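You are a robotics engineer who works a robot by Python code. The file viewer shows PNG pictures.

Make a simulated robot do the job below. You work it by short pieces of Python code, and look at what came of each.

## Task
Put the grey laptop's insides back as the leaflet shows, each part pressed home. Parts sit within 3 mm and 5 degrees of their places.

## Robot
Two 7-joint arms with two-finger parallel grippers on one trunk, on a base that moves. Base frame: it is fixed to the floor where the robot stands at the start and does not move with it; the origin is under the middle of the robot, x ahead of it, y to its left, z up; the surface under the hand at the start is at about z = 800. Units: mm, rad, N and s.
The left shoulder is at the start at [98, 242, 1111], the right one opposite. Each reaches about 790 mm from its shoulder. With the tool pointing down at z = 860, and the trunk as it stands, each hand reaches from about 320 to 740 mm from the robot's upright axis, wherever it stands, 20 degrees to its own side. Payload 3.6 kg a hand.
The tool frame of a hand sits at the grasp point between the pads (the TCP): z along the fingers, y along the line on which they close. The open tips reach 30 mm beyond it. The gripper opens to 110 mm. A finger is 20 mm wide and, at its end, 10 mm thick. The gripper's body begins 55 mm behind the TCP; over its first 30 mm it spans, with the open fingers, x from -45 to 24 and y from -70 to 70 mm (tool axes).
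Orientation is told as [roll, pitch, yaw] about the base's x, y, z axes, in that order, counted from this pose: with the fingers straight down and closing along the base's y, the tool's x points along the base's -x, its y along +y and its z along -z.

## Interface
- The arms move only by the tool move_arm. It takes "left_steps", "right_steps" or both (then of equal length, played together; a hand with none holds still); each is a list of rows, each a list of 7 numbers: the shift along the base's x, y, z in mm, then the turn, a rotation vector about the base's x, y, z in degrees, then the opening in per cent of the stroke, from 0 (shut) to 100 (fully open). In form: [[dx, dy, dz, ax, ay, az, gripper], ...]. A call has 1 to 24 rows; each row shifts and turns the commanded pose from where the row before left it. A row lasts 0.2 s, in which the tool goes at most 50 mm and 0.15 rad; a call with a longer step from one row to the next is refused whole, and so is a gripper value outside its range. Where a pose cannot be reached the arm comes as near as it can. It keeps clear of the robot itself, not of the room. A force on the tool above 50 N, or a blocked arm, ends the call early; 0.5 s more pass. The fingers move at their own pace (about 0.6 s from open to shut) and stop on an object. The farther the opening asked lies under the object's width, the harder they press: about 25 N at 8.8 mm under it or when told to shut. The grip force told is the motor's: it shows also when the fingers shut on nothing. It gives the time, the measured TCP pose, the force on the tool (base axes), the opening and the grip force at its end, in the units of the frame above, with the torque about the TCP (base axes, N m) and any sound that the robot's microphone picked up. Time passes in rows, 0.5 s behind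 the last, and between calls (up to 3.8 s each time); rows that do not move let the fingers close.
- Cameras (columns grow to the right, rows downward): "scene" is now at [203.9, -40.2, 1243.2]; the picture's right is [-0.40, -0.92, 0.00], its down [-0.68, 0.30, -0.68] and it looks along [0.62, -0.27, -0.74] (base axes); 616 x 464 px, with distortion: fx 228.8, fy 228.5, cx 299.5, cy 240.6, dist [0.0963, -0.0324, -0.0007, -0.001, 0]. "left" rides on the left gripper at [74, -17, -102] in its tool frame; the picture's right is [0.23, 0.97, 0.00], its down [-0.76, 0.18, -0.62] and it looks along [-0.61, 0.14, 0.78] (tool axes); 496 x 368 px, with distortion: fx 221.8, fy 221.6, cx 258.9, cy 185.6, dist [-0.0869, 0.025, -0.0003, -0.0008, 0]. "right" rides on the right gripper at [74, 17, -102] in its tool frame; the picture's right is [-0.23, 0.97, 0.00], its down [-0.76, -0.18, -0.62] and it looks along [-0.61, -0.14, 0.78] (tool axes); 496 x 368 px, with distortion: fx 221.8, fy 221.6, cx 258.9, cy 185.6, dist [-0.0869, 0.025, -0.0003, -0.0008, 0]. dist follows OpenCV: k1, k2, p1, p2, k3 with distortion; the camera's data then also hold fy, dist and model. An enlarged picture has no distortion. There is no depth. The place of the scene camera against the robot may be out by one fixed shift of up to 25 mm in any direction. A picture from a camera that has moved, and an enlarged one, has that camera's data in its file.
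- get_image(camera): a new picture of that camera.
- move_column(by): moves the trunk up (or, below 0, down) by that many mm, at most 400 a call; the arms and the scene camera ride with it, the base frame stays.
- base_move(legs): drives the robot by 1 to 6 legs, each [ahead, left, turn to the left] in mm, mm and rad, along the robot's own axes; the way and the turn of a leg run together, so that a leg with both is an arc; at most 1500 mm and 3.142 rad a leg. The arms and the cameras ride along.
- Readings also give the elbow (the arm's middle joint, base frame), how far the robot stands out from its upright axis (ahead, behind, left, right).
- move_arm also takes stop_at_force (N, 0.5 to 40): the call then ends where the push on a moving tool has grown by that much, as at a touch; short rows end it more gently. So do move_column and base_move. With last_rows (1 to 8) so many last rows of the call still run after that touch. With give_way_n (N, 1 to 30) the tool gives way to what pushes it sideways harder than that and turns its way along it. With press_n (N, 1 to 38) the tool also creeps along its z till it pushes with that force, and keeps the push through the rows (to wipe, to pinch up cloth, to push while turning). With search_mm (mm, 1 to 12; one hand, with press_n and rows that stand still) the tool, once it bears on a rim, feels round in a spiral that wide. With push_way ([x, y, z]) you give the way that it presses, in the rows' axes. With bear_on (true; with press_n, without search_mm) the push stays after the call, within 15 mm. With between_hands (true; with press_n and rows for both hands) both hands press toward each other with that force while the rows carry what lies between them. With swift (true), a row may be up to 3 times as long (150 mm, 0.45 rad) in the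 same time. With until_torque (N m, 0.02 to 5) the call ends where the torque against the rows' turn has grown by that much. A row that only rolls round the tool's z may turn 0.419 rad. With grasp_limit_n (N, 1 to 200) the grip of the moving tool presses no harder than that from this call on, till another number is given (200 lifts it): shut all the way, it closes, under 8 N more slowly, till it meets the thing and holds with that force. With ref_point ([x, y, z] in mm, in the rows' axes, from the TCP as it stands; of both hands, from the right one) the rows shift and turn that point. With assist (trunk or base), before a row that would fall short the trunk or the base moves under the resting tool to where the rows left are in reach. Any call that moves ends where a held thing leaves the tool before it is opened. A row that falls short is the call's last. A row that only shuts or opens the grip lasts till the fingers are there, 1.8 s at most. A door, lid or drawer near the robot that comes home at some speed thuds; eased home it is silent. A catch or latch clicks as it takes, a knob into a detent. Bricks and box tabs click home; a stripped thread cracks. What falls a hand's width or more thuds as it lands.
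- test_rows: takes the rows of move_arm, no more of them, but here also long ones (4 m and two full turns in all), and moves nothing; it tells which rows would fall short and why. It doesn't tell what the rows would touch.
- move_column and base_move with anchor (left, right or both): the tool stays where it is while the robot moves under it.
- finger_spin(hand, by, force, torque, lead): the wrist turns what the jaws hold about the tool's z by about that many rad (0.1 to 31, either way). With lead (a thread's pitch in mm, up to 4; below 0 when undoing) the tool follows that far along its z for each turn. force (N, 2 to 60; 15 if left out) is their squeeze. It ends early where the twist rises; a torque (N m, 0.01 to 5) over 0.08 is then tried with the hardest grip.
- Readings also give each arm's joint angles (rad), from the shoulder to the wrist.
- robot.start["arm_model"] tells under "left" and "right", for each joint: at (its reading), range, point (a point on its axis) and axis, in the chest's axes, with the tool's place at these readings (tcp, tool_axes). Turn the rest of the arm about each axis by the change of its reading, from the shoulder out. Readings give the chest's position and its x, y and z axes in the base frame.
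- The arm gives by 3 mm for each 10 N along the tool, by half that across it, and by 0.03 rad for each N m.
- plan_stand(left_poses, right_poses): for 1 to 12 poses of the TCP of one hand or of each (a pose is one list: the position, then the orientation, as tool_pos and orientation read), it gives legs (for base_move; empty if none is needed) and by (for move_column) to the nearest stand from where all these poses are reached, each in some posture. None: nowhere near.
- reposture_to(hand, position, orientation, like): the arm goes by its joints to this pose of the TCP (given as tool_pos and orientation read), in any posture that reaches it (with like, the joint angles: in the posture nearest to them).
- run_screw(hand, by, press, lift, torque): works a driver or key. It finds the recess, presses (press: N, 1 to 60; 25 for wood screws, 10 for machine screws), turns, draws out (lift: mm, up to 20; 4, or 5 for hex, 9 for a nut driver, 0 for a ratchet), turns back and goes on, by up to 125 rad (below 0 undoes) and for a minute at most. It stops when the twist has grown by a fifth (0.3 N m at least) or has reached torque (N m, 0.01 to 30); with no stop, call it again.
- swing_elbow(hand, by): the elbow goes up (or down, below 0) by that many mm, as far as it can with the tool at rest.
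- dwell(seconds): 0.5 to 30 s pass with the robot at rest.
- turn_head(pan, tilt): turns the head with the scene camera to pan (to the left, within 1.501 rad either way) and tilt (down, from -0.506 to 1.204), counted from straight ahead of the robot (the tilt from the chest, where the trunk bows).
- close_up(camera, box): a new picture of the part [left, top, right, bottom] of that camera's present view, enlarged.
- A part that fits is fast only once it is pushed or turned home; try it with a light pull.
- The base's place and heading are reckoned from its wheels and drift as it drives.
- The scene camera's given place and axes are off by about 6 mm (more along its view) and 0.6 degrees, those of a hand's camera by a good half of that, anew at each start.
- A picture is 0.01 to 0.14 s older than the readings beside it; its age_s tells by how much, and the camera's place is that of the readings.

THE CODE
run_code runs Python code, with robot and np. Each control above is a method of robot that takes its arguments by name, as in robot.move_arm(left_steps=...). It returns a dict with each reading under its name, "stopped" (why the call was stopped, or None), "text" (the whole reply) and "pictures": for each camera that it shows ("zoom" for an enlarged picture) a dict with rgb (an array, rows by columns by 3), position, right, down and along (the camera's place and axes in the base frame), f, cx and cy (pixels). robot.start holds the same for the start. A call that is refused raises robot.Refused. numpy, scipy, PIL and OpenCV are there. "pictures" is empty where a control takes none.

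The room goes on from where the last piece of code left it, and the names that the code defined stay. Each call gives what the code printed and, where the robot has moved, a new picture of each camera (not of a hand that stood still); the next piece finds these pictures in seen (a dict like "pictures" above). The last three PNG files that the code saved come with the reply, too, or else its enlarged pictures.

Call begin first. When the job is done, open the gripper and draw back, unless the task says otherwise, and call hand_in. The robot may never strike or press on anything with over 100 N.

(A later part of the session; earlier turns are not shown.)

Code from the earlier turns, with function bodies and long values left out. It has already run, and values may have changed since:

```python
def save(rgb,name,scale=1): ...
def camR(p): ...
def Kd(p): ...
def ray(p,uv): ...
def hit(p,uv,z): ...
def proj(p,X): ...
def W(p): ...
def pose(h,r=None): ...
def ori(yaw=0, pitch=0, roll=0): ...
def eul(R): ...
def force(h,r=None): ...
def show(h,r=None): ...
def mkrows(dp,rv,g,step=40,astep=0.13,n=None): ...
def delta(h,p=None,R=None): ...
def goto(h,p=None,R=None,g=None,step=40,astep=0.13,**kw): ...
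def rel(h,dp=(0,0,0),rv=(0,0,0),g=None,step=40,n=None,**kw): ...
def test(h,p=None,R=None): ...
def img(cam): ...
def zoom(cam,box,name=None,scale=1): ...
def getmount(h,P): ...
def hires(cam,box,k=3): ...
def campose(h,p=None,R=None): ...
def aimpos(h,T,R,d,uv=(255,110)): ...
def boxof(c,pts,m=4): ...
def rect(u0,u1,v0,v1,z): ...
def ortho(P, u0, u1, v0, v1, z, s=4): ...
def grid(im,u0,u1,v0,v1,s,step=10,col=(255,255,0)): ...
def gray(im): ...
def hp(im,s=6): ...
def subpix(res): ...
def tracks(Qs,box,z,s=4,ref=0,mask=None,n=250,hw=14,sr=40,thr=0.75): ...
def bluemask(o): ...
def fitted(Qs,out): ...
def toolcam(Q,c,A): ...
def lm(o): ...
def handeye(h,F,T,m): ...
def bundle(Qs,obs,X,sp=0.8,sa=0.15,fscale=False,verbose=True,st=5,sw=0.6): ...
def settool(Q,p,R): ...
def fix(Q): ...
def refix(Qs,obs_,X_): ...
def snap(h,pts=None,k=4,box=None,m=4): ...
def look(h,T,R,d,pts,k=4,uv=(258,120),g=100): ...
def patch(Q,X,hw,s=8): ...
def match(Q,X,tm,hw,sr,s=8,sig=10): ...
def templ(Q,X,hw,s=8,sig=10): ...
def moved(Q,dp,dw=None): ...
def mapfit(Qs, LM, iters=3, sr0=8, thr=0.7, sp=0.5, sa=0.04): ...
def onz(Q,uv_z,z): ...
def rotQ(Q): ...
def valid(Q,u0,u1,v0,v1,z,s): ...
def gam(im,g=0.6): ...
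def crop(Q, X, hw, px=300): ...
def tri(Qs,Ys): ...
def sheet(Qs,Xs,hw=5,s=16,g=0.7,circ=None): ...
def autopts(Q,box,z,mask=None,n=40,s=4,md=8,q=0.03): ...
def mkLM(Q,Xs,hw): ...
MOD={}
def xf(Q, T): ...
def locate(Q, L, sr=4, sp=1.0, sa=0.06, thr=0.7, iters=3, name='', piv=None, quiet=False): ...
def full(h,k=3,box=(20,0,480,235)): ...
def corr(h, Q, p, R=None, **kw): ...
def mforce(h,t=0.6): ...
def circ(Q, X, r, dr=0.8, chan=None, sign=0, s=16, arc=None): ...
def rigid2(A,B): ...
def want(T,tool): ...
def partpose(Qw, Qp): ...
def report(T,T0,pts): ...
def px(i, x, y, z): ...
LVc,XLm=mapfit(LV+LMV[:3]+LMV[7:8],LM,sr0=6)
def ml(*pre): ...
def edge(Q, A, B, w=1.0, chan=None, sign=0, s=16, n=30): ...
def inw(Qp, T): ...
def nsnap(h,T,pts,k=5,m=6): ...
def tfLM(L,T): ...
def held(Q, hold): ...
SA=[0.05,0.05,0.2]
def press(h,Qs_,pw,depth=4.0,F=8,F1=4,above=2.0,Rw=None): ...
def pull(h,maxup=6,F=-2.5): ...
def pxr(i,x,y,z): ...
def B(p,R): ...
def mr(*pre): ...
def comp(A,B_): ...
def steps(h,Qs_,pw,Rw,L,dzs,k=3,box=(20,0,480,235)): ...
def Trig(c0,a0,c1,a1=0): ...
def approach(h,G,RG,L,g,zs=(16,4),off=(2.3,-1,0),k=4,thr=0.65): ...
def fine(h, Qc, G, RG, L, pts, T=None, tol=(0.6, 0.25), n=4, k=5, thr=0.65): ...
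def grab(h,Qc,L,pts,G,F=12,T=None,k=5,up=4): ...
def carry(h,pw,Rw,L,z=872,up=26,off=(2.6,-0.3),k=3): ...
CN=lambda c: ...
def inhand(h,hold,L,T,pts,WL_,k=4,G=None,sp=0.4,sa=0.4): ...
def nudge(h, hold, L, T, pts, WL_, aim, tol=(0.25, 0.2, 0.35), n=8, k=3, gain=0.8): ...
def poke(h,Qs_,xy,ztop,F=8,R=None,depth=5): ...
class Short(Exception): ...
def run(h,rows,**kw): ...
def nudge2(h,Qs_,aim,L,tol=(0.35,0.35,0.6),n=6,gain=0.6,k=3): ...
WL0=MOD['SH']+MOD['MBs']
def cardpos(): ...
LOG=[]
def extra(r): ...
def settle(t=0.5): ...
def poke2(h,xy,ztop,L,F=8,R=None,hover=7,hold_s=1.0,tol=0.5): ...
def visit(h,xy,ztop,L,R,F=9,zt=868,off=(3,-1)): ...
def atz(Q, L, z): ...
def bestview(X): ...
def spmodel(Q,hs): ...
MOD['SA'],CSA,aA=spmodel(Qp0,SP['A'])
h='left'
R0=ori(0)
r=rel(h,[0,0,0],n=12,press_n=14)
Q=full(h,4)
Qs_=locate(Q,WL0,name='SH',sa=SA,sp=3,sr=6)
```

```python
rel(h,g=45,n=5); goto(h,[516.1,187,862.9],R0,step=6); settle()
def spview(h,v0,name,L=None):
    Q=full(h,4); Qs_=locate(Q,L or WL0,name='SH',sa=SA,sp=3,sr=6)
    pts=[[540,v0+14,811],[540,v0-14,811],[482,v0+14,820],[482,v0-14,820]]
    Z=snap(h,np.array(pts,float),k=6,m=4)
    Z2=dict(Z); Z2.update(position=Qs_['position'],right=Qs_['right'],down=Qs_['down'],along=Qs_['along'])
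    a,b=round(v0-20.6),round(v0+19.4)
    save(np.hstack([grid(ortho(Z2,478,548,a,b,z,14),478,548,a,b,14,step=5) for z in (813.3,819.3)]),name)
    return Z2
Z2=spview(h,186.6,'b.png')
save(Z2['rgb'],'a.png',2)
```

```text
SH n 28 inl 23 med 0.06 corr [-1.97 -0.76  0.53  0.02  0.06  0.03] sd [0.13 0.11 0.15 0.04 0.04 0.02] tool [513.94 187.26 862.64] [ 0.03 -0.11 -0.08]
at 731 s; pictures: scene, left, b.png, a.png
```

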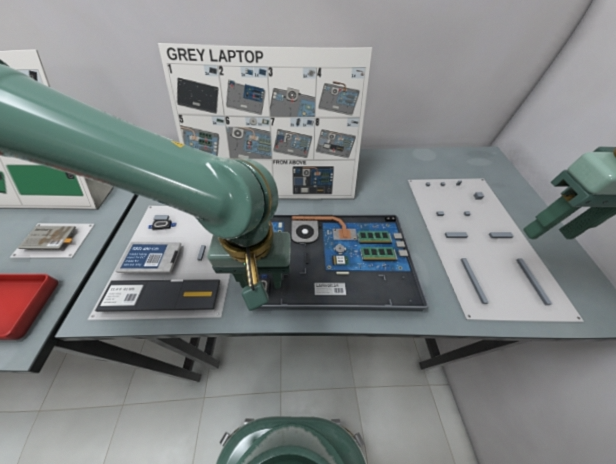

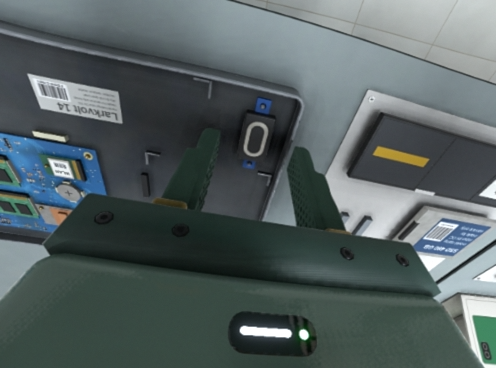

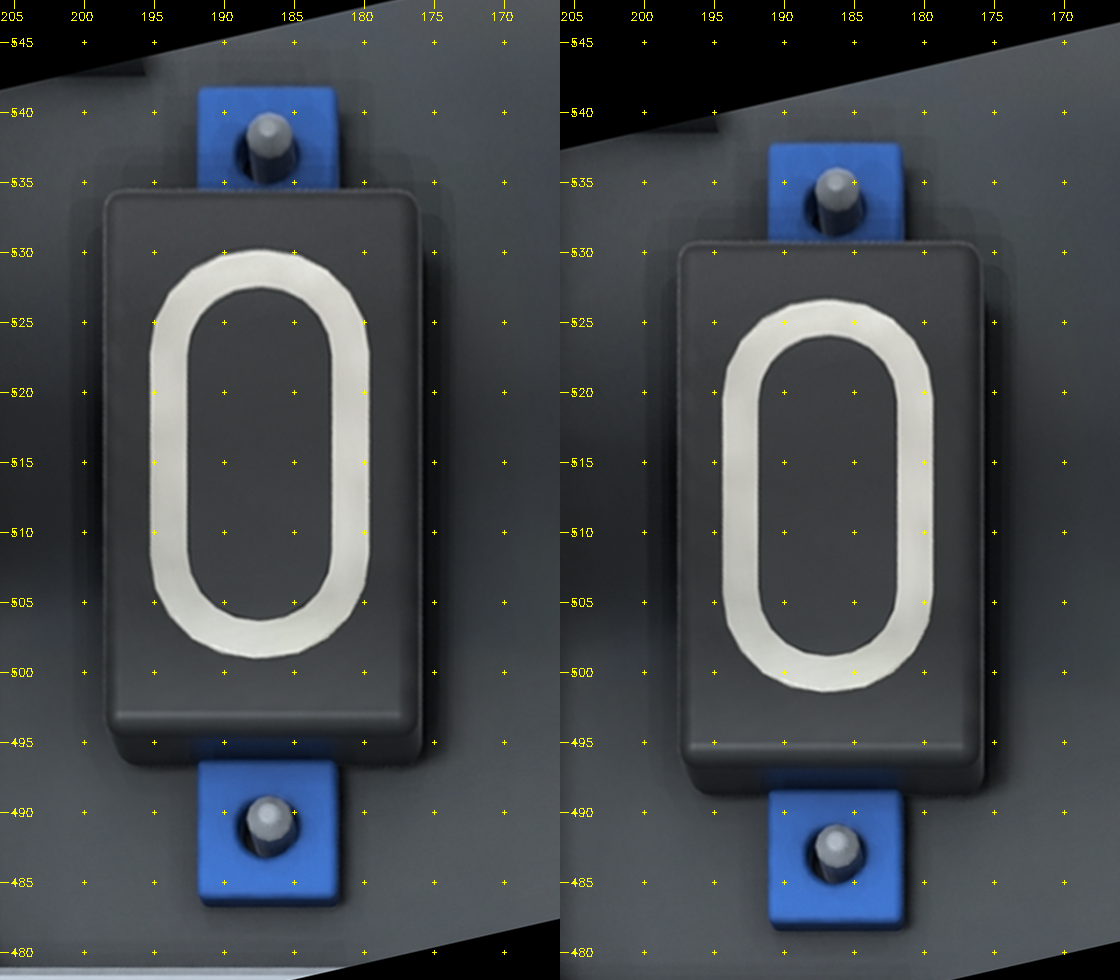

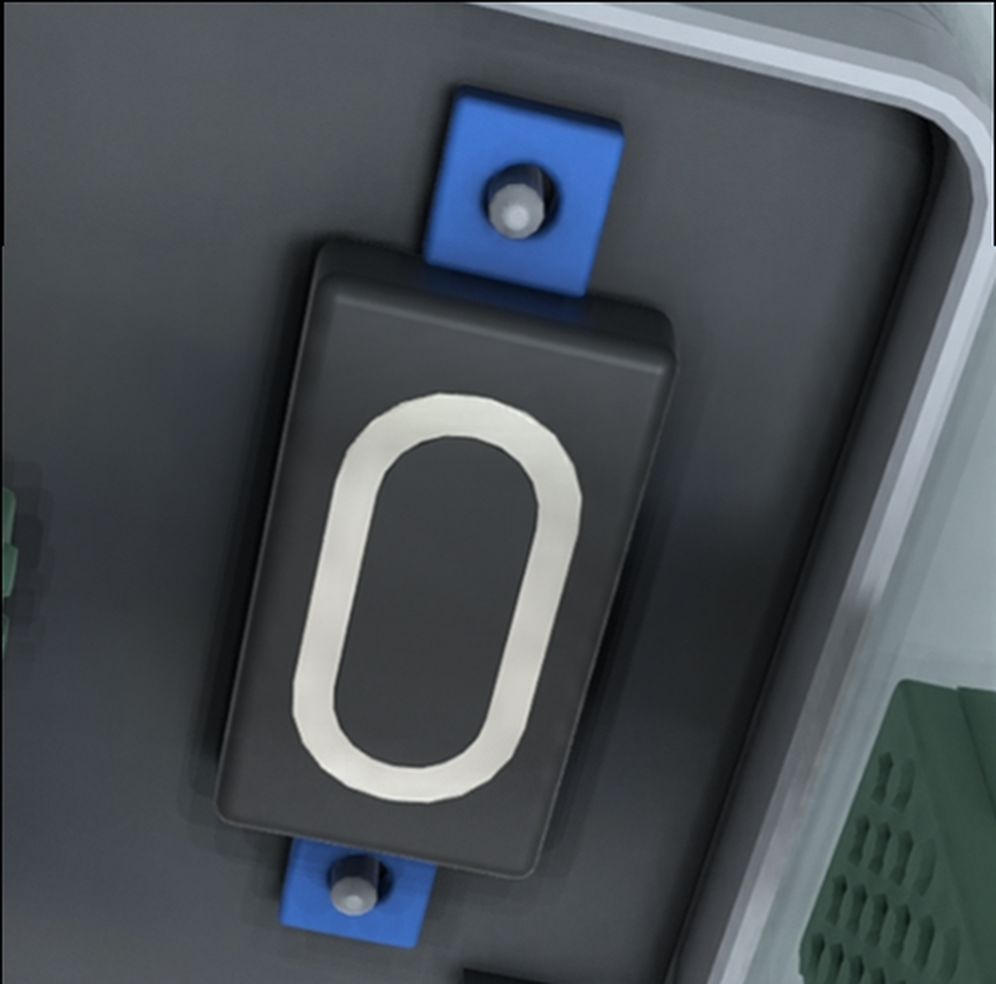

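```python
def push(h,xy,ztop,L,R,F,n=12,zt=868):
    # shut fingers, touch, then a steady push
    n0=len(LOG)
    s_=poke2(h,xy,ztop,L,F=4,R=R,hold_s=0.5,tol=1.0)
    if not s_:
        r=rel(h,[0,0,0],n=n,press_n=F); print('steady',r[h+'_mean force'])
    s_=any('snap' in ' '.join(l) for _,l in LOG[n0:]); print('=> SNAP' if s_ else '=> no snap')
    rel(h,[0,0,10],n=8); return s_
s_=push(h,(512.4,186.5),819.3,WL0,R0,24,n=14)
```

```text
corr [-1.53 -0.82 -6.27] [-0.01  0.16  0.09]
corr [-0.16  0.69 -5.42] [0. 0. 0.]
  >> 742.0 stopped in row 15 (left hand): the force on the tool changed by as much as was asked
no snap F [0.4  0.03 1.35] tip at [511.96 186.99 819.08]
steady [-0.02, 3.94, 22.35]
=> no snap
at 747 s; pictures: scene, left, 3740_zoom.png, 3741_zoom.png, 3742_zoom.png
```

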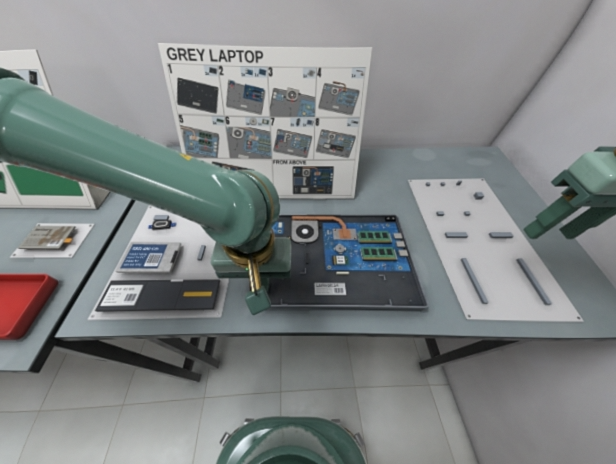

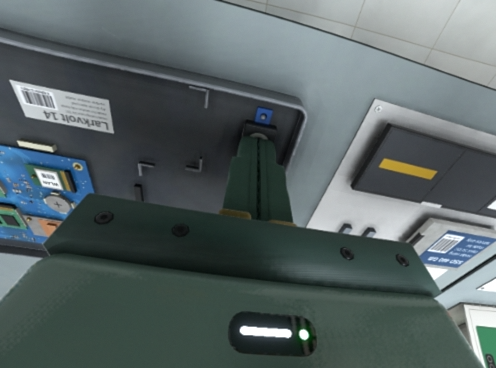

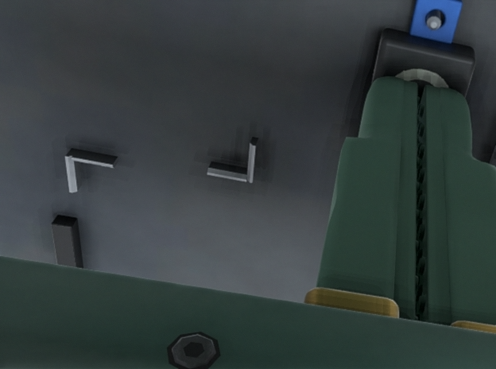

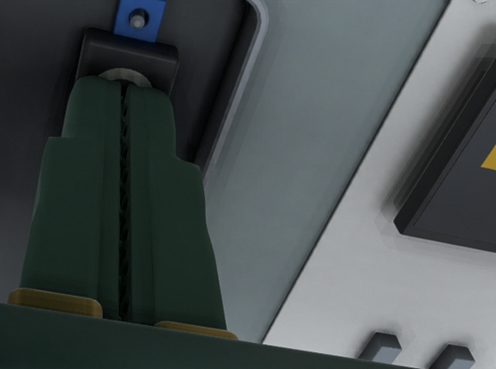

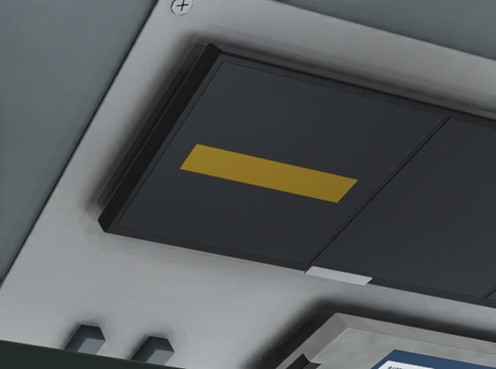

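```python
rel(h,[0,0,15],n=4); goto(h,[665,196,872],R0,step=20); settle()
WL1=WL0+MOD['IOs']+MOD['FANs']
Q=full(h,3); Qs_=locate(Q,WL1,name='SH',sa=SA,sp=3,sr=6)
save(Q['rgb'],'a.png')
save(grid(ortho(Qs_,630,700,140,220,819.6,8),630,700,140,220,8),'b.png')
```

```text
SH n 24 inl 19 med 0.10 corr [-3.82  0.5   0.53  0.02 -0.01 -0.08] sd [0.14 0.13 0.11 0.04 0.05 0.02] tool [661.33 195.23 872.35] [-0.31 -0.25 -0.25]
at 751 s; pictures: scene, left, a.png, b.png
```

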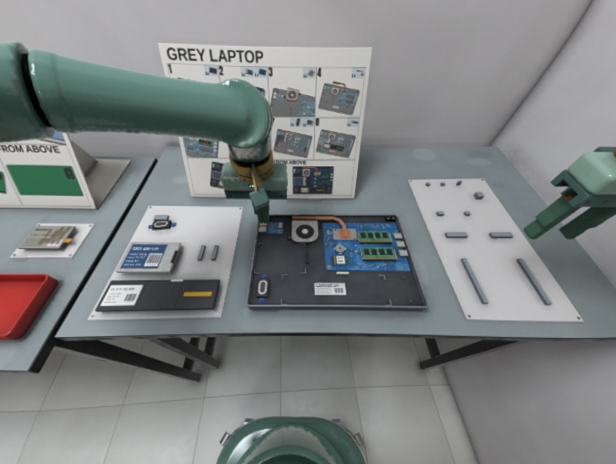

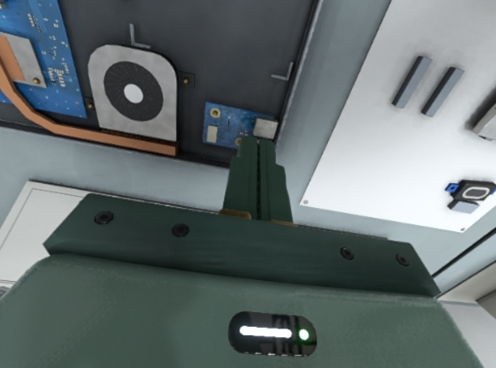

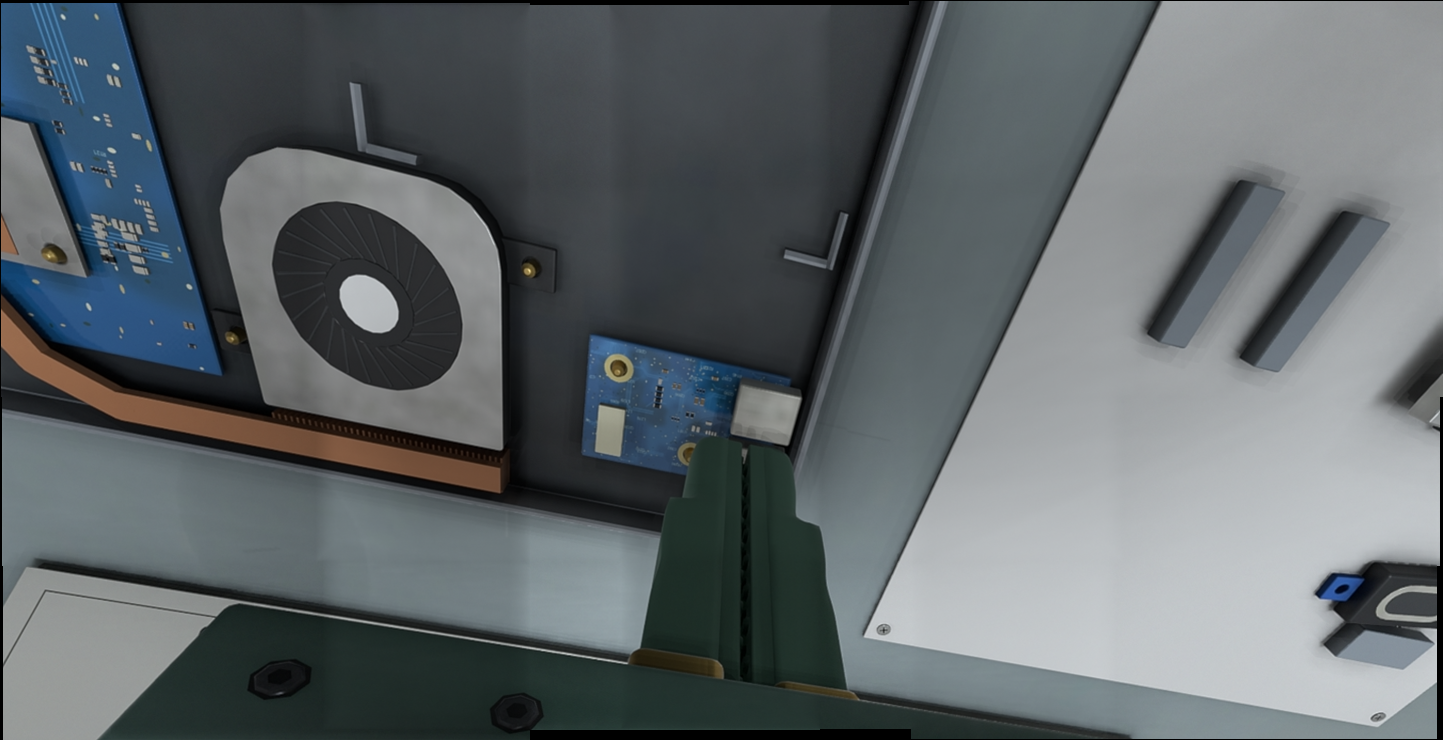

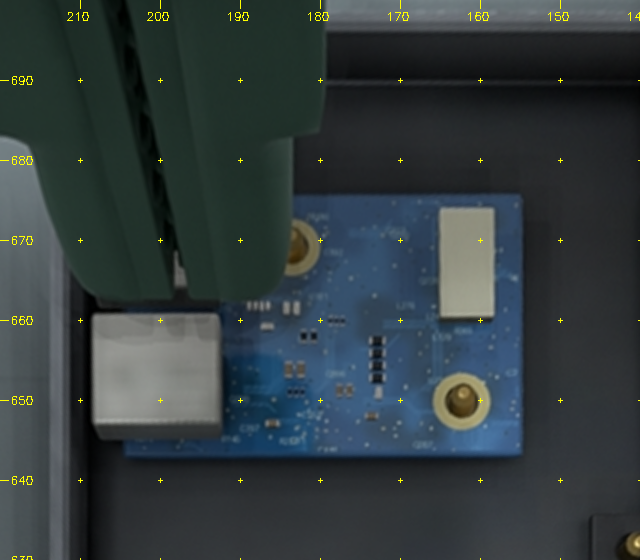

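```python
s_=poke2(h,(662,196.5),819.6,WL1,F=9,R=R0,tol=1.0); rel(h,[0,0,10],n=6); show(h)
```

```text
corr [  0.67   1.27 -15.74] [0.32 0.24 0.25]
corr [-0.47  0.   -4.98] [0. 0. 0.]
  >> 759.2 stopped in row 22 (left hand): the force on the tool changed by as much as was asked
no snap F [-0.83  0.08  1.74] tip at [662.59 196.51 819.73]
left pos [665.25 197.21 859.7 ] rpy [0.06 0.4  0.2 ] F [ 0.63 -0.92 -0.6 ] T [ 0.05  0.02 -0.01] open 0.3 grip 0.0 elb [ 520.  433. 1133.] stop None
at 762 s; pictures: scene, left, 3813_zoom.png, 3814_zoom.png, 3815_zoom.png
```

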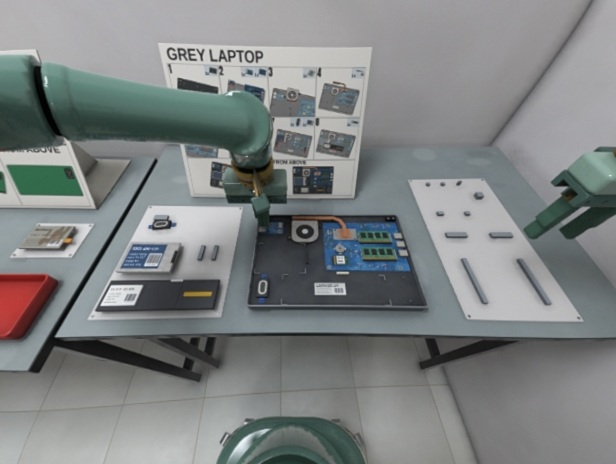

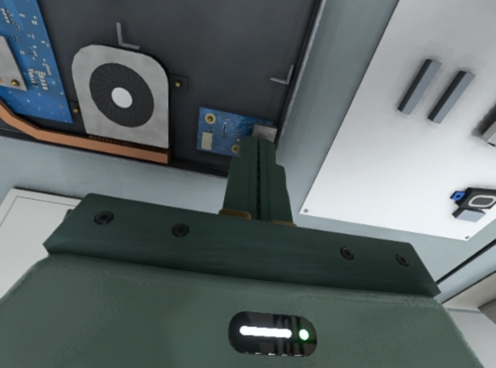

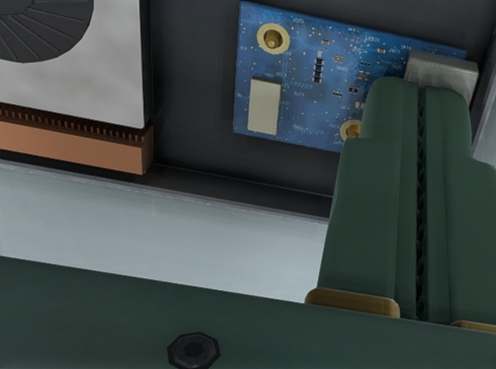

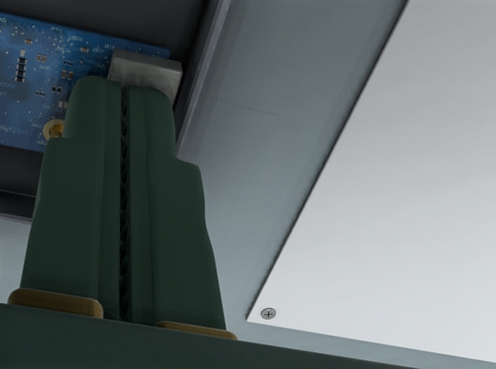

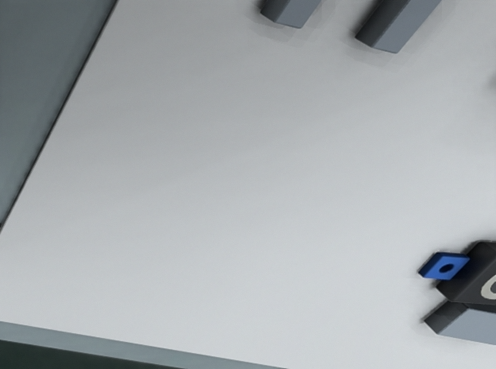

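```python
rel(h,[0,0,20],n=4)
RA_=ori(7.85); GA=np.array([CSA[0],CSA[1],835.0])
goto(h,GA+[2.3,-1,50],RA_,g=45,step=25); goto(h,GA+[2.3,-1,22],RA_,step=10); settle(); show(h)
Q=full(h,4); Qc=locate(Q,MOD['SA'],name='SA',sr=5,sp=3,sa=SA,thr=0.6)
Z=snap(h,np.array([[660,400,802],[660,470,802],[705,400,812],[705,470,812]],float),k=6,m=4)
save(Z['rgb'],'a.png',2); save(Q['rgb'],'b.png',0.7)
```

```text
left pos [677.67 434.32 857.  ] rpy [-0.11 -0.34  7.82] F [ 0.53 -0.2  -0.4 ] T [0.01 0.04 0.04] open 49.3 grip 0.0 elb [ 446.  589. 1129.] stop None
SA n 6 inl 5 med 0.07 corr [-1.61  1.21  0.19 -0.    0.    0.17] sd [0.27 0.24 0.46 0.05 0.05 0.14] tool [675.43 435.95 856.72] [-0.05 -0.32  8.01]
at 767 s; pictures: scene, left, a.png, b.png
```

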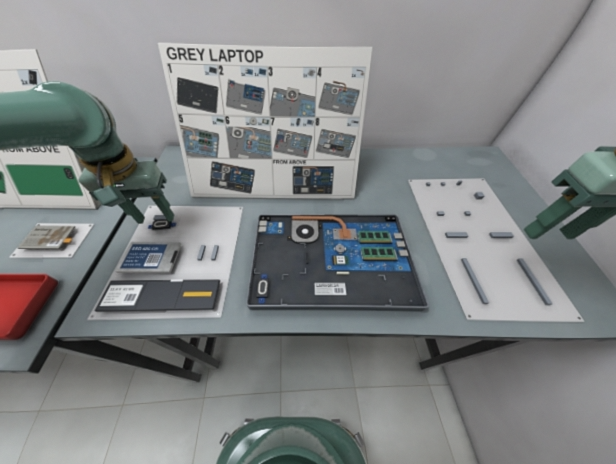

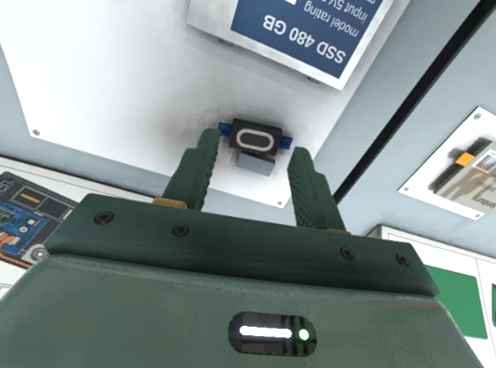

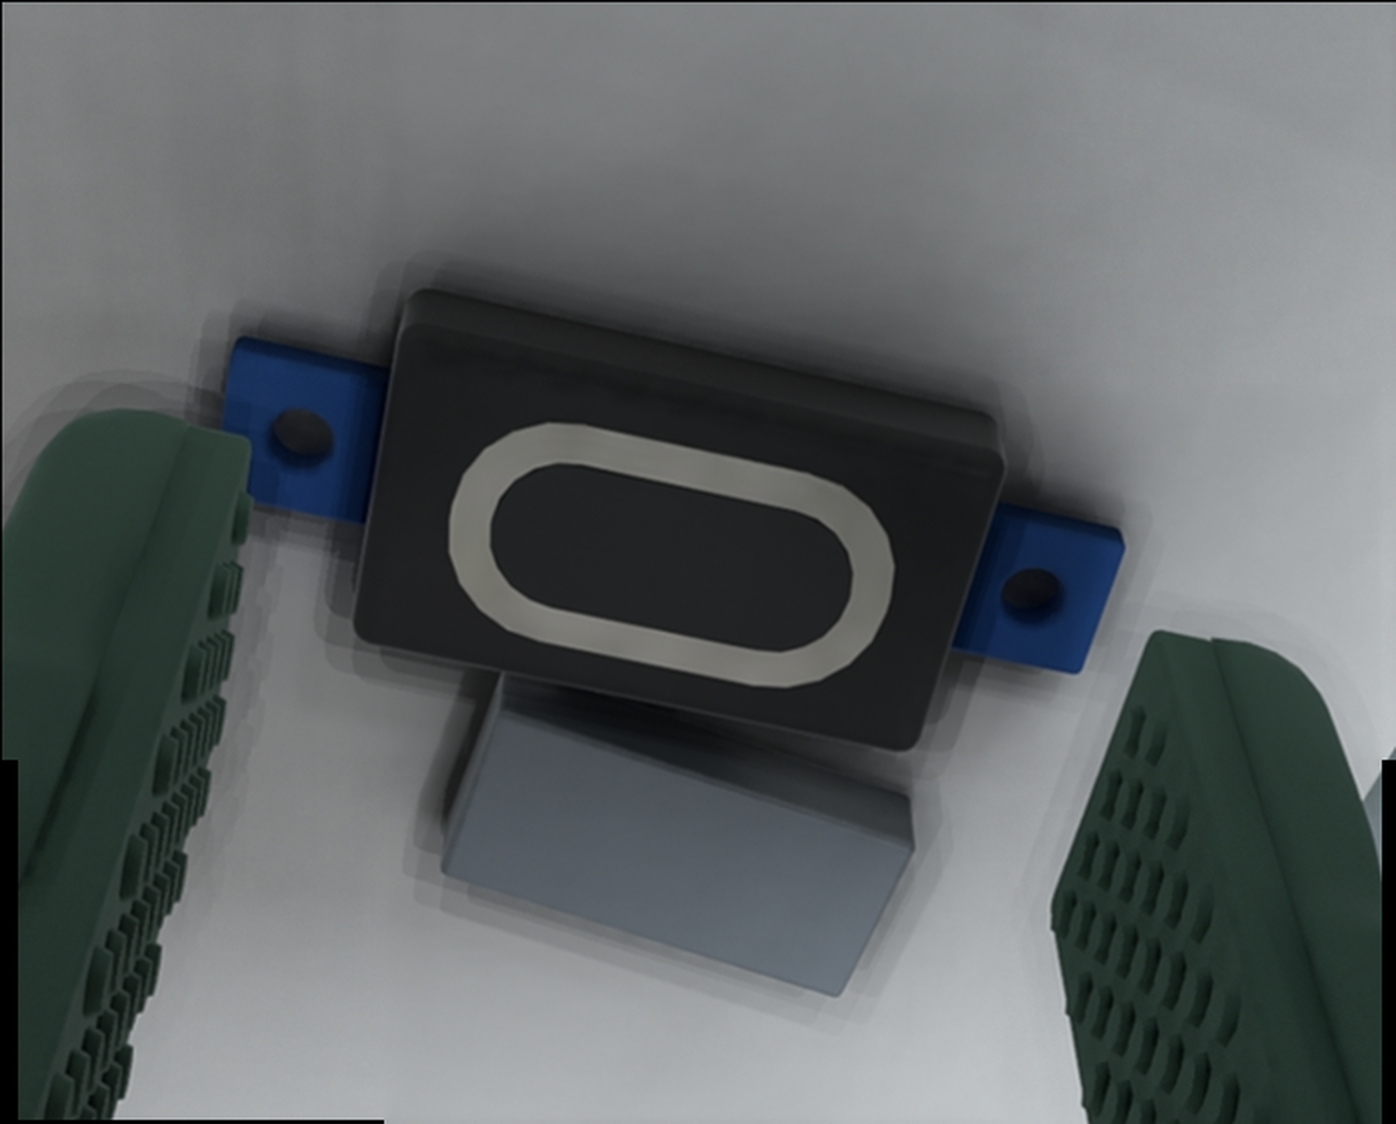

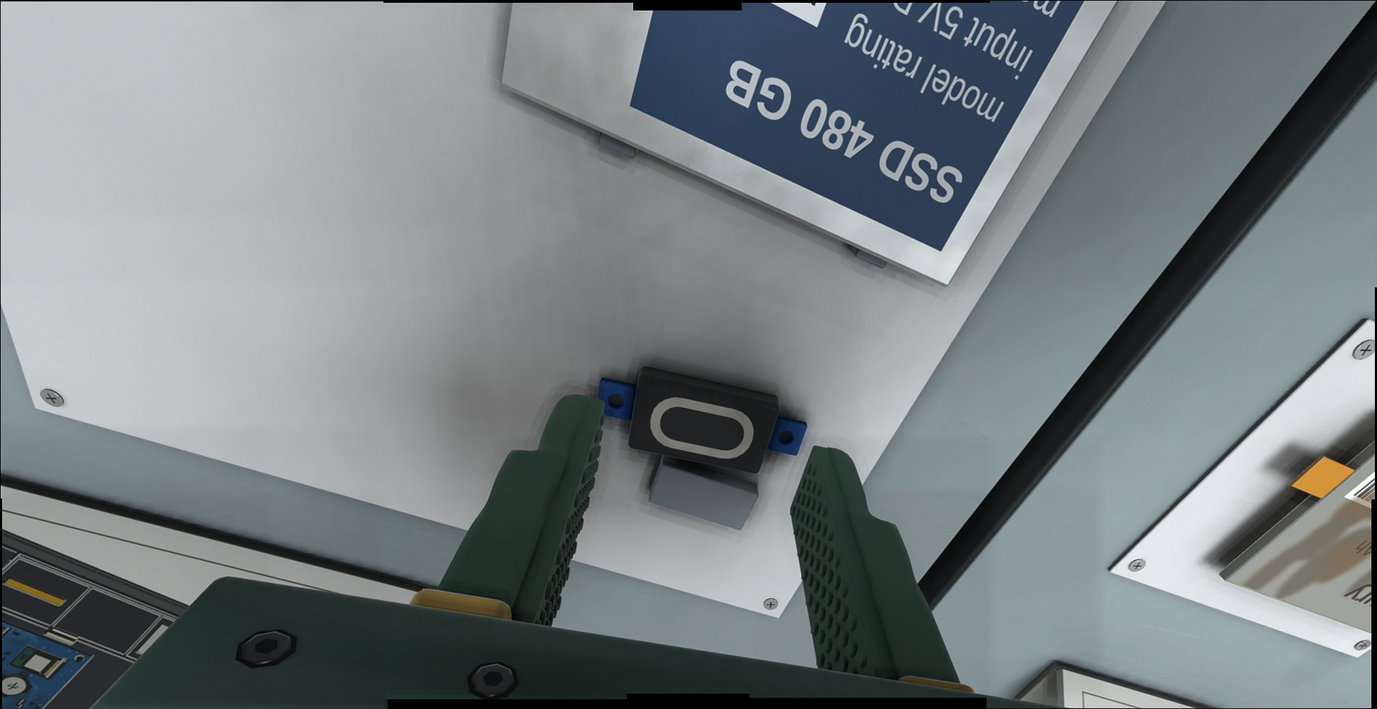

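```python
print(type(LVc),len(LVc))
ims=[ortho(Q_,440,740,240,500,810,2.2) for Q_ in (LVc.values() if isinstance(LVc,dict) else LVc)]
while len(ims)%3: ims.append(np.zeros_like(ims[0]))
save(np.vstack([np.hstack(ims[i:i+3]) for i in range(0,len(ims),3)]),'a.png')
save(robot.start['pictures']['scene']['rgb'],'b.png',2)
```

```text
<class 'list'> 11
at 767 s; pictures: b.png
```

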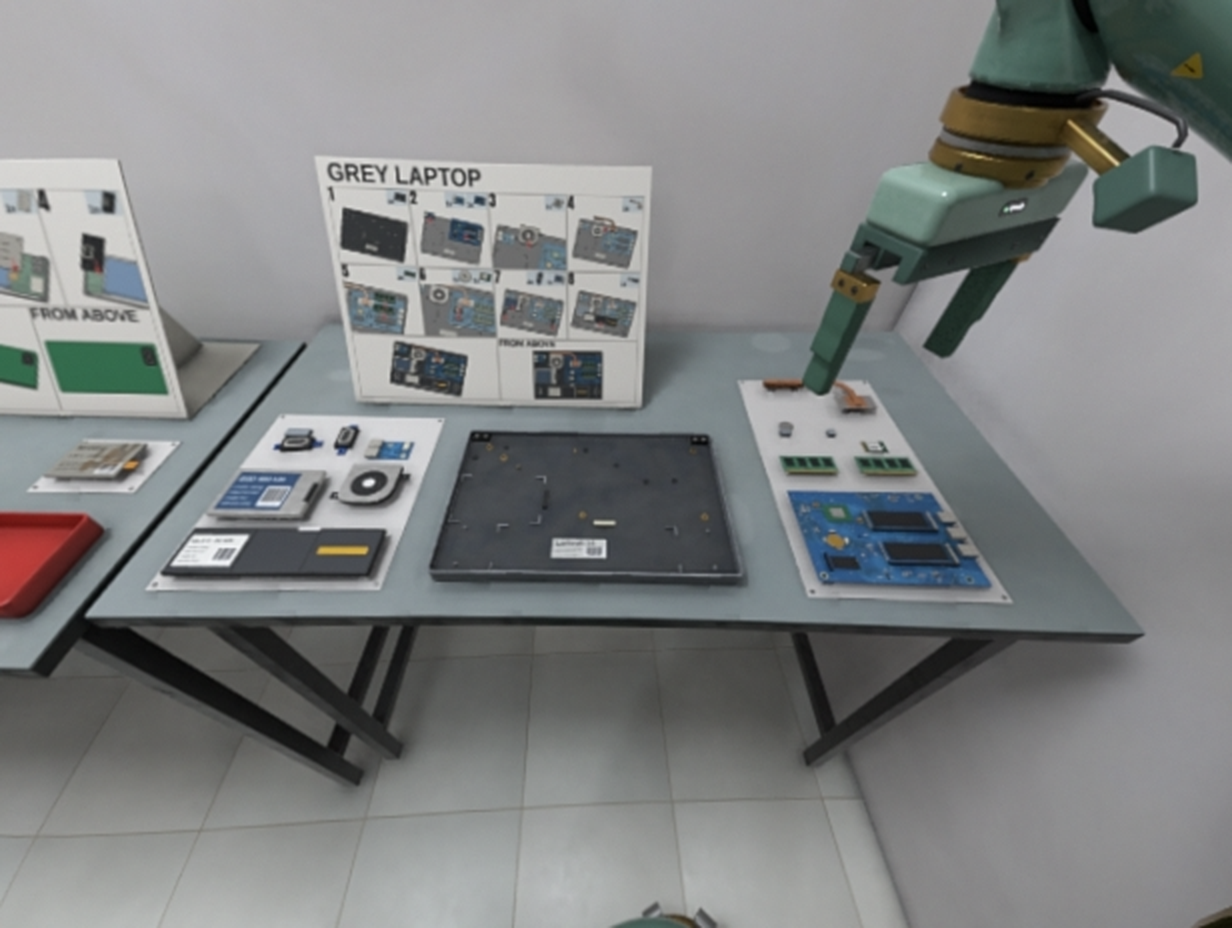

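```python
LA=MOD['SA']; GA=np.array([CSA[0],CSA[1],835.0])
ptsA=np.array([[CSA[0]+a,CSA[1]+b,z] for a in(-14,14) for b in(-30,30) for z in (804,810)])
for dz in (8,3):
    corr(h,Qc,GA+[0,0,dz],RA_,step=3,stop_at_force=3); settle()
    Q=full(h,4); Qc=locate(Q,LA+ml('ssd','scr'),name='at',sr=5,sp=3,sa=SA,thr=0.65)
    Qa=locate(Q,LA,name='only A',sr=5,sp=3,sa=SA,thr=0.65)
save(Q['rgb'],'a.png',0.8)
```

```text
corr [  0.75  -0.24 -13.72] [ 0.01  0.33 -0.16]
at n 7 inl 7 med 0.01 corr [-1.3   2.46  0.37  0.01 -0.02  0.24] sd [0.11 0.12 0.1  0.05 0.04 0.03] tool [676.4  434.79 843.26] [0.05 0.29 8.  ]
only A n 6 inl 0 med 0.75 corr [-5.69  0.41  9.86  0.01  0.02  0.27] sd [0.18 0.2  0.23 0.05 0.05 0.08] tool [671.93 432.77 852.7 ] [0.06 0.33 8.03]
corr [-0.22  0.92 -5.26] [-0.01 -0.29 -0.15]
at n 7 inl 7 med 0.01 corr [-1.38  1.56 -0.17  0.01 -0.01  0.19] sd [0.1  0.11 0.1  0.05 0.04 0.03] tool [676.84 436.47 837.75] [-0.   -0.21  7.5 ]
only A n 4 inl 1 med 0.28 corr [-9.95 -2.81 15.74  0.02  0.01  0.21] sd [0.23 0.24 0.33 0.05 0.05 0.11] tool [668.23 432.16 853.63] [ 0.01 -0.19  7.52]
at 770 s; pictures: scene, left, a.png
```

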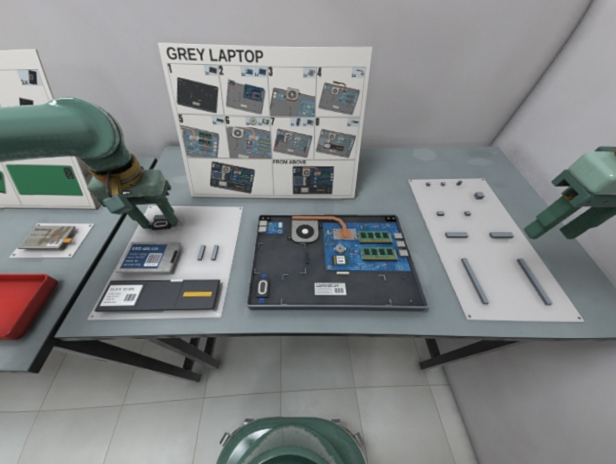

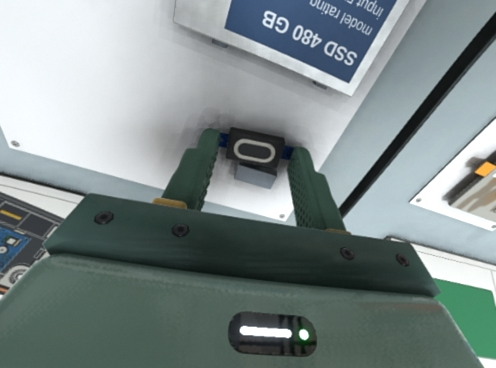

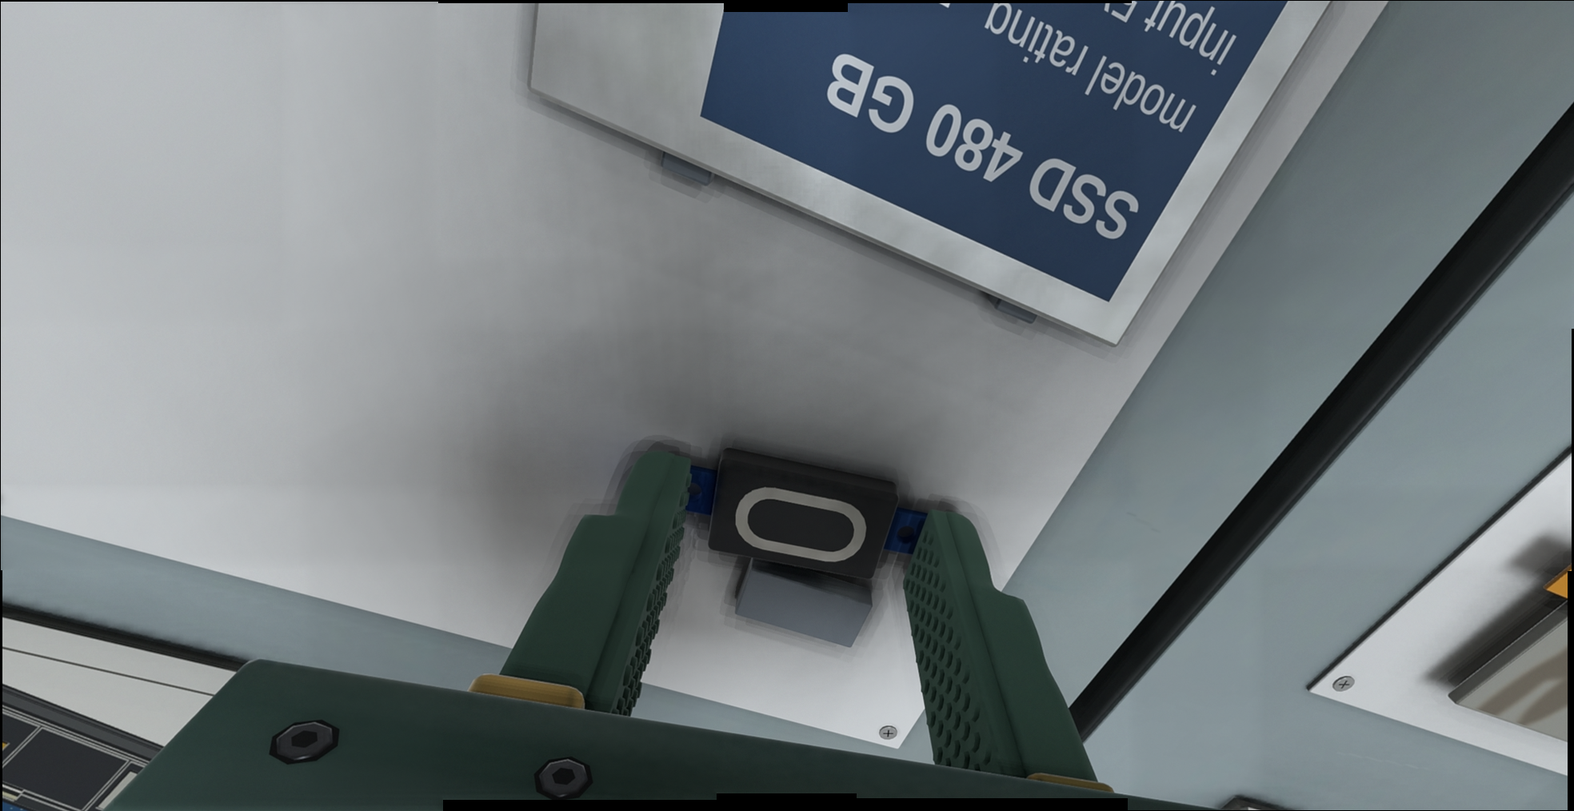

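```python
LAt=LA[2:5]; LM_=LAt+ml('ssd','scr')
corr(h,Qc,GA,RA_,step=0.8,stop_at_force=3); settle()
Q=full(h,4); Qc=locate(Q,LM_,name='at',sr=5,sp=3,sa=SA,thr=0.65)
if abs(Qc['tool'][0][2]-GA[2])>0.5 or np.linalg.norm(Qc['tool'][0][:2]-GA[:2])>0.9:
    Qc=nudge2(h,Qc,GA,LM_,tol=(0.6,0.8,0.5),n=3,k=4)
print(Qc['tool'][0], mforce(h))
assert 834.4<Qc['tool'][0][2]<835.8
r=rel(h,g=0,n=8,grasp_limit_n=12); print(mforce(h)); show(h)
Q=full(h,4); Qm=locate(Q,ml('ssd','scr'),name='mat',sr=5,sp=3,sa=SA,thr=0.65)
Qp=locate(Qm,LAt,name='closed',sr=3,sp=[1,1,0.05],sa=[0.02,0.02,1],thr=0.6,piv=GA-[0,0,30]); holdA=Qp['tool']
r=rel(h,[0,0,4],n=6); print(mforce(h,1.0)); show(h)
Q=full(h,4); Qp=locate(held(Q,holdA),LAt,name='lifted',thr=0.6,sp=0.5,sa=0.3,sr=3,piv=GA-[0,0,30])
save(Q['rgb'],'a.png',0.8)
```

```text
corr [-0.66 -0.76 -2.75] [-0.03  0.21  0.35]
at n 7 inl 6 med 0.05 corr [-1.63  1.48  0.45  0.   -0.01  0.23] sd [0.12 0.12 0.12 0.05 0.05 0.05] tool [675.67 435.48 835.28] [ 0.03 -0.19  8.09]
[675.67 435.48 835.28] [-0.02  0.49  0.67]
[0.41 0.25 1.07]
left pos [677.84 434.18 834.5 ] rpy [-0.06 -0.11  7.76] F [-0.17 -0.84  1.6 ] T [-0.01 -0.02 -0.02] open 37.4 grip 12.0 elb [ 446.  587. 1117.] stop None
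mat n 4 inl 4 med 0.01 corr [-1.67  1.46  0.29  0.   -0.    0.15] sd [0.11 0.11 0.15 0.05 0.05 0.03] tool [675.86 435.69 835.4 ] [-0.03 -0.09  8.01]
closed n 3 inl 3 med 0.02 corr [ 0.16  0.02 -0.   -0.   -0.   -0.09] sd [0.05 0.04 0.05 0.02 0.02 0.26] tool [676.02 435.71 835.4 ] [-0.03 -0.09  7.92]
[-0.21 -0.19 -0.18]
left pos [676.23 434.34 838.8 ] rpy [0.06 0.   7.87] F [-0.01 -0.22  1.2 ] T [ 0.03 -0.01 -0.02] open 37.4 grip 11.5 elb [ 447.  586. 1118.] stop None
lifted n 3 inl 3 med 0.01 corr [ 0.05  0.02 -0.09 -0.01  0.   -0.01] sd [0.19 0.08 0.33 0.27 0.3  0.22] tool [676.07 435.73 835.31] [-0.04 -0.08  7.91]
at 778 s; pictures: scene, left, a.png
```

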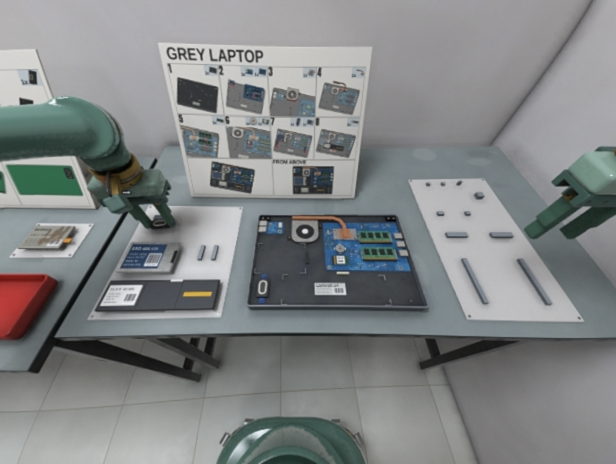

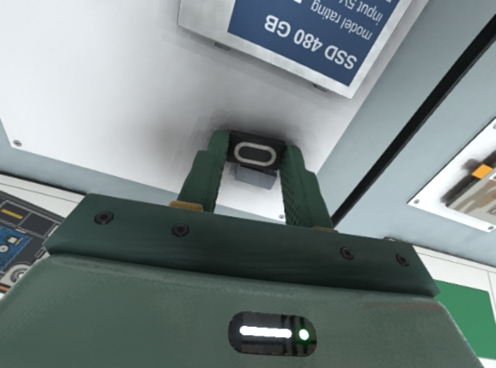

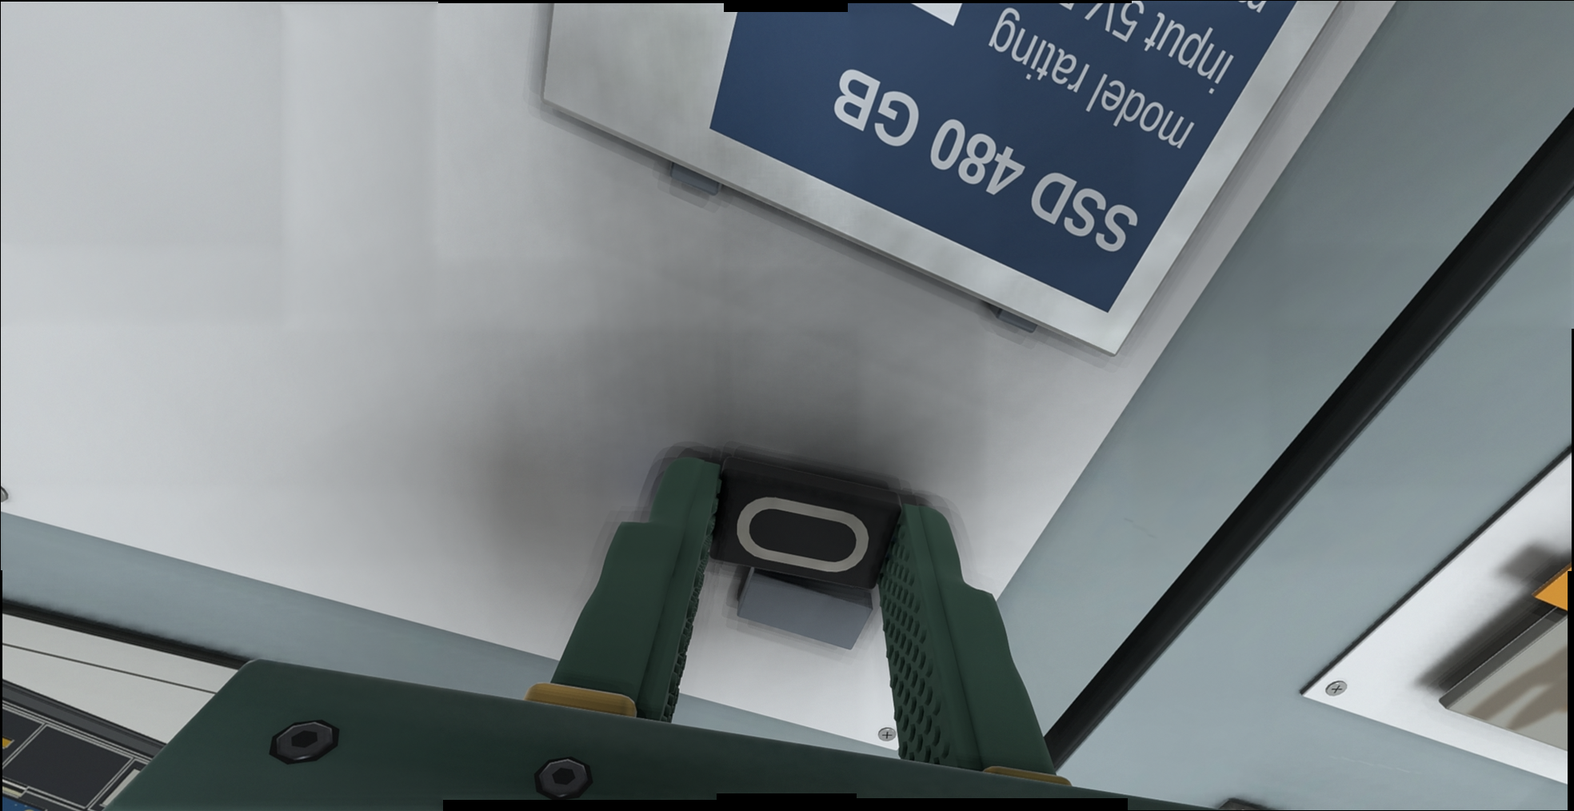

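```python
rel(h,[0,0,45],step=8)
for p in ([522,70,845],[522,50,845],[522,90,845]):
    print(p,'L',test('left',p,ori(-90)))
    print(p,'R',test('right',p,ori(0)))
print('R seat',test('right',[515,-89,843],ori(0)))
print('R seat180',test('right',[515,-89,843],ori(179)))
print('R seat-180',test('right',[515,-89,843],ori(-179)))
```

```text
every row is in reach
[522, 70, 845] L {'stopped': None, 'text': 'every row is in reach', 'every row is in reach': '', 'pictures': {}}
every row is in reach
[522, 70, 845] R {'stopped': None, 'text': 'every row is in reach', 'every row is in reach': '', 'pictures': {}}
every row is in reach
[522, 50, 845] L {'stopped': None, 'text': 'every row is in reach', 'every row is in reach': '', 'pictures': {}}
every row is in reach
[522, 50, 845] R {'stopped': None, 'text': 'every row is in reach', 'every row is in reach': '', 'pictures': {}}
every row is in reach
[522, 90, 845] L {'stopped': None, 'text': 'every row is in reach', 'every row is in reach': '', 'pictures': {}}
every row is in reach
[522, 90, 845] R {'stopped': None, 'text': 'every row is in reach', 'every row is in reach': '', 'pictures': {}}
every row is in reach
R seat {'stopped': None, 'text': 'every row is in reach', 'every row is in reach': '', 'pictures': {}}
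every row is in reach
R seat180 {'stopped': None, 'text': 'every row is in reach', 'every row is in reach': '', 'pictures': {}}
right hand would fall short: row 5, 6, 7, 8 (row 5: joint 3, 7 at its end (1 is at the shoulder); short by 17.0 mm and 0.227 rad; another posture of the arm reaches the last pose; with assist the robot looks for a place from which the rows are in reach)
R seat-180 {'stopped': None, 'text': 'right hand would fall short: row 5, 6, 7, 8 (row 5: joint 3, 7 at its end (1 is at the shoulder); short by 17.0 mm and 0.227 rad; another posture of the arm reaches the last pose; with assist the robot looks for a place from which the rows are in reach)', 'right hand would fall short': 'row 5, 6, 7, 8 (row 5: joint 3, 7 at its end (1 is at the shoulder); short by 17.0 mm and 0.227 rad; another posture of the arm reaches the last pose; with assist the robot looks for a place from which the rows are in reach)', 'pictures': {}}
at 779 s; pictures: scene, left
```

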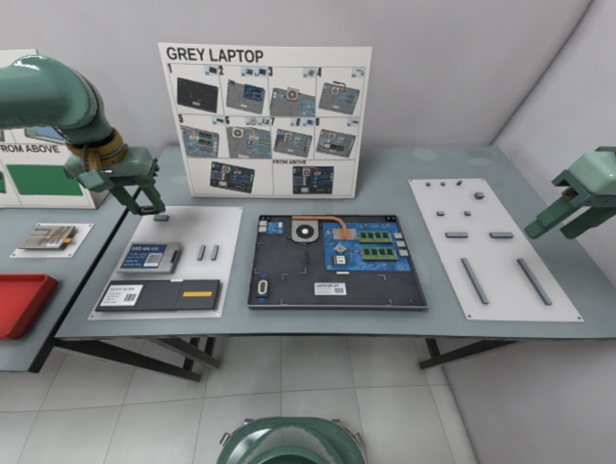

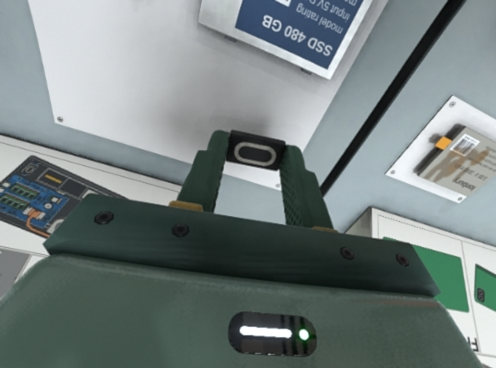

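```python
TAb=Trig(CSA,aA,[518,78,813.4],0); pw,Rw=want(TAb,holdA); print(pw,eul(Rw))
goto(h,[600,300,890],ori(-40),step=25); goto(h,[pw[0]+2.6,pw[1]-0.3,875],Rw,step=25); settle(); show(h)
Q=full(h,3); Qs_=locate(Q,WL0,name='SH',sa=SA,sp=3,sr=6)
Qp=locate(held(Q,holdA),LAt,name='in hand',thr=0.6,sp=0.5,sa=0.3,sr=3,piv=GA-[0,0,30])
save(Q['rgb'],'a.png',0.8)
```

```text
[518.03  78.16 844.8 ] [ -0.03  -0.09 -89.92]
left pos [520.25  78.69 875.4 ] rpy [ -0.17  -0.11 -90.22] F [-1.39 -0.07 -0.1 ] T [-0.    0.01  0.  ] open 37.4 grip 12.0 elb [ 525.  364. 1119.] stop None
SH n 30 inl 24 med 0.12 corr [-2.8  -1.33 -0.01  0.07 -0.02 -0.02] sd [0.08 0.09 0.08 0.03 0.02 0.01] tool [517.45  78.15 875.25] [ -0.11  -0.01 -90.21]
in hand n 3 inl 3 med 0.01 corr [ 0.09  0.06 -0.09 -0.01  0.   -0.02] sd [0.19 0.08 0.33 0.27 0.3  0.22] tool [676.11 435.78 835.31] [-0.04 -0.08  7.91]
at 784 s; pictures: scene, left, a.png
```

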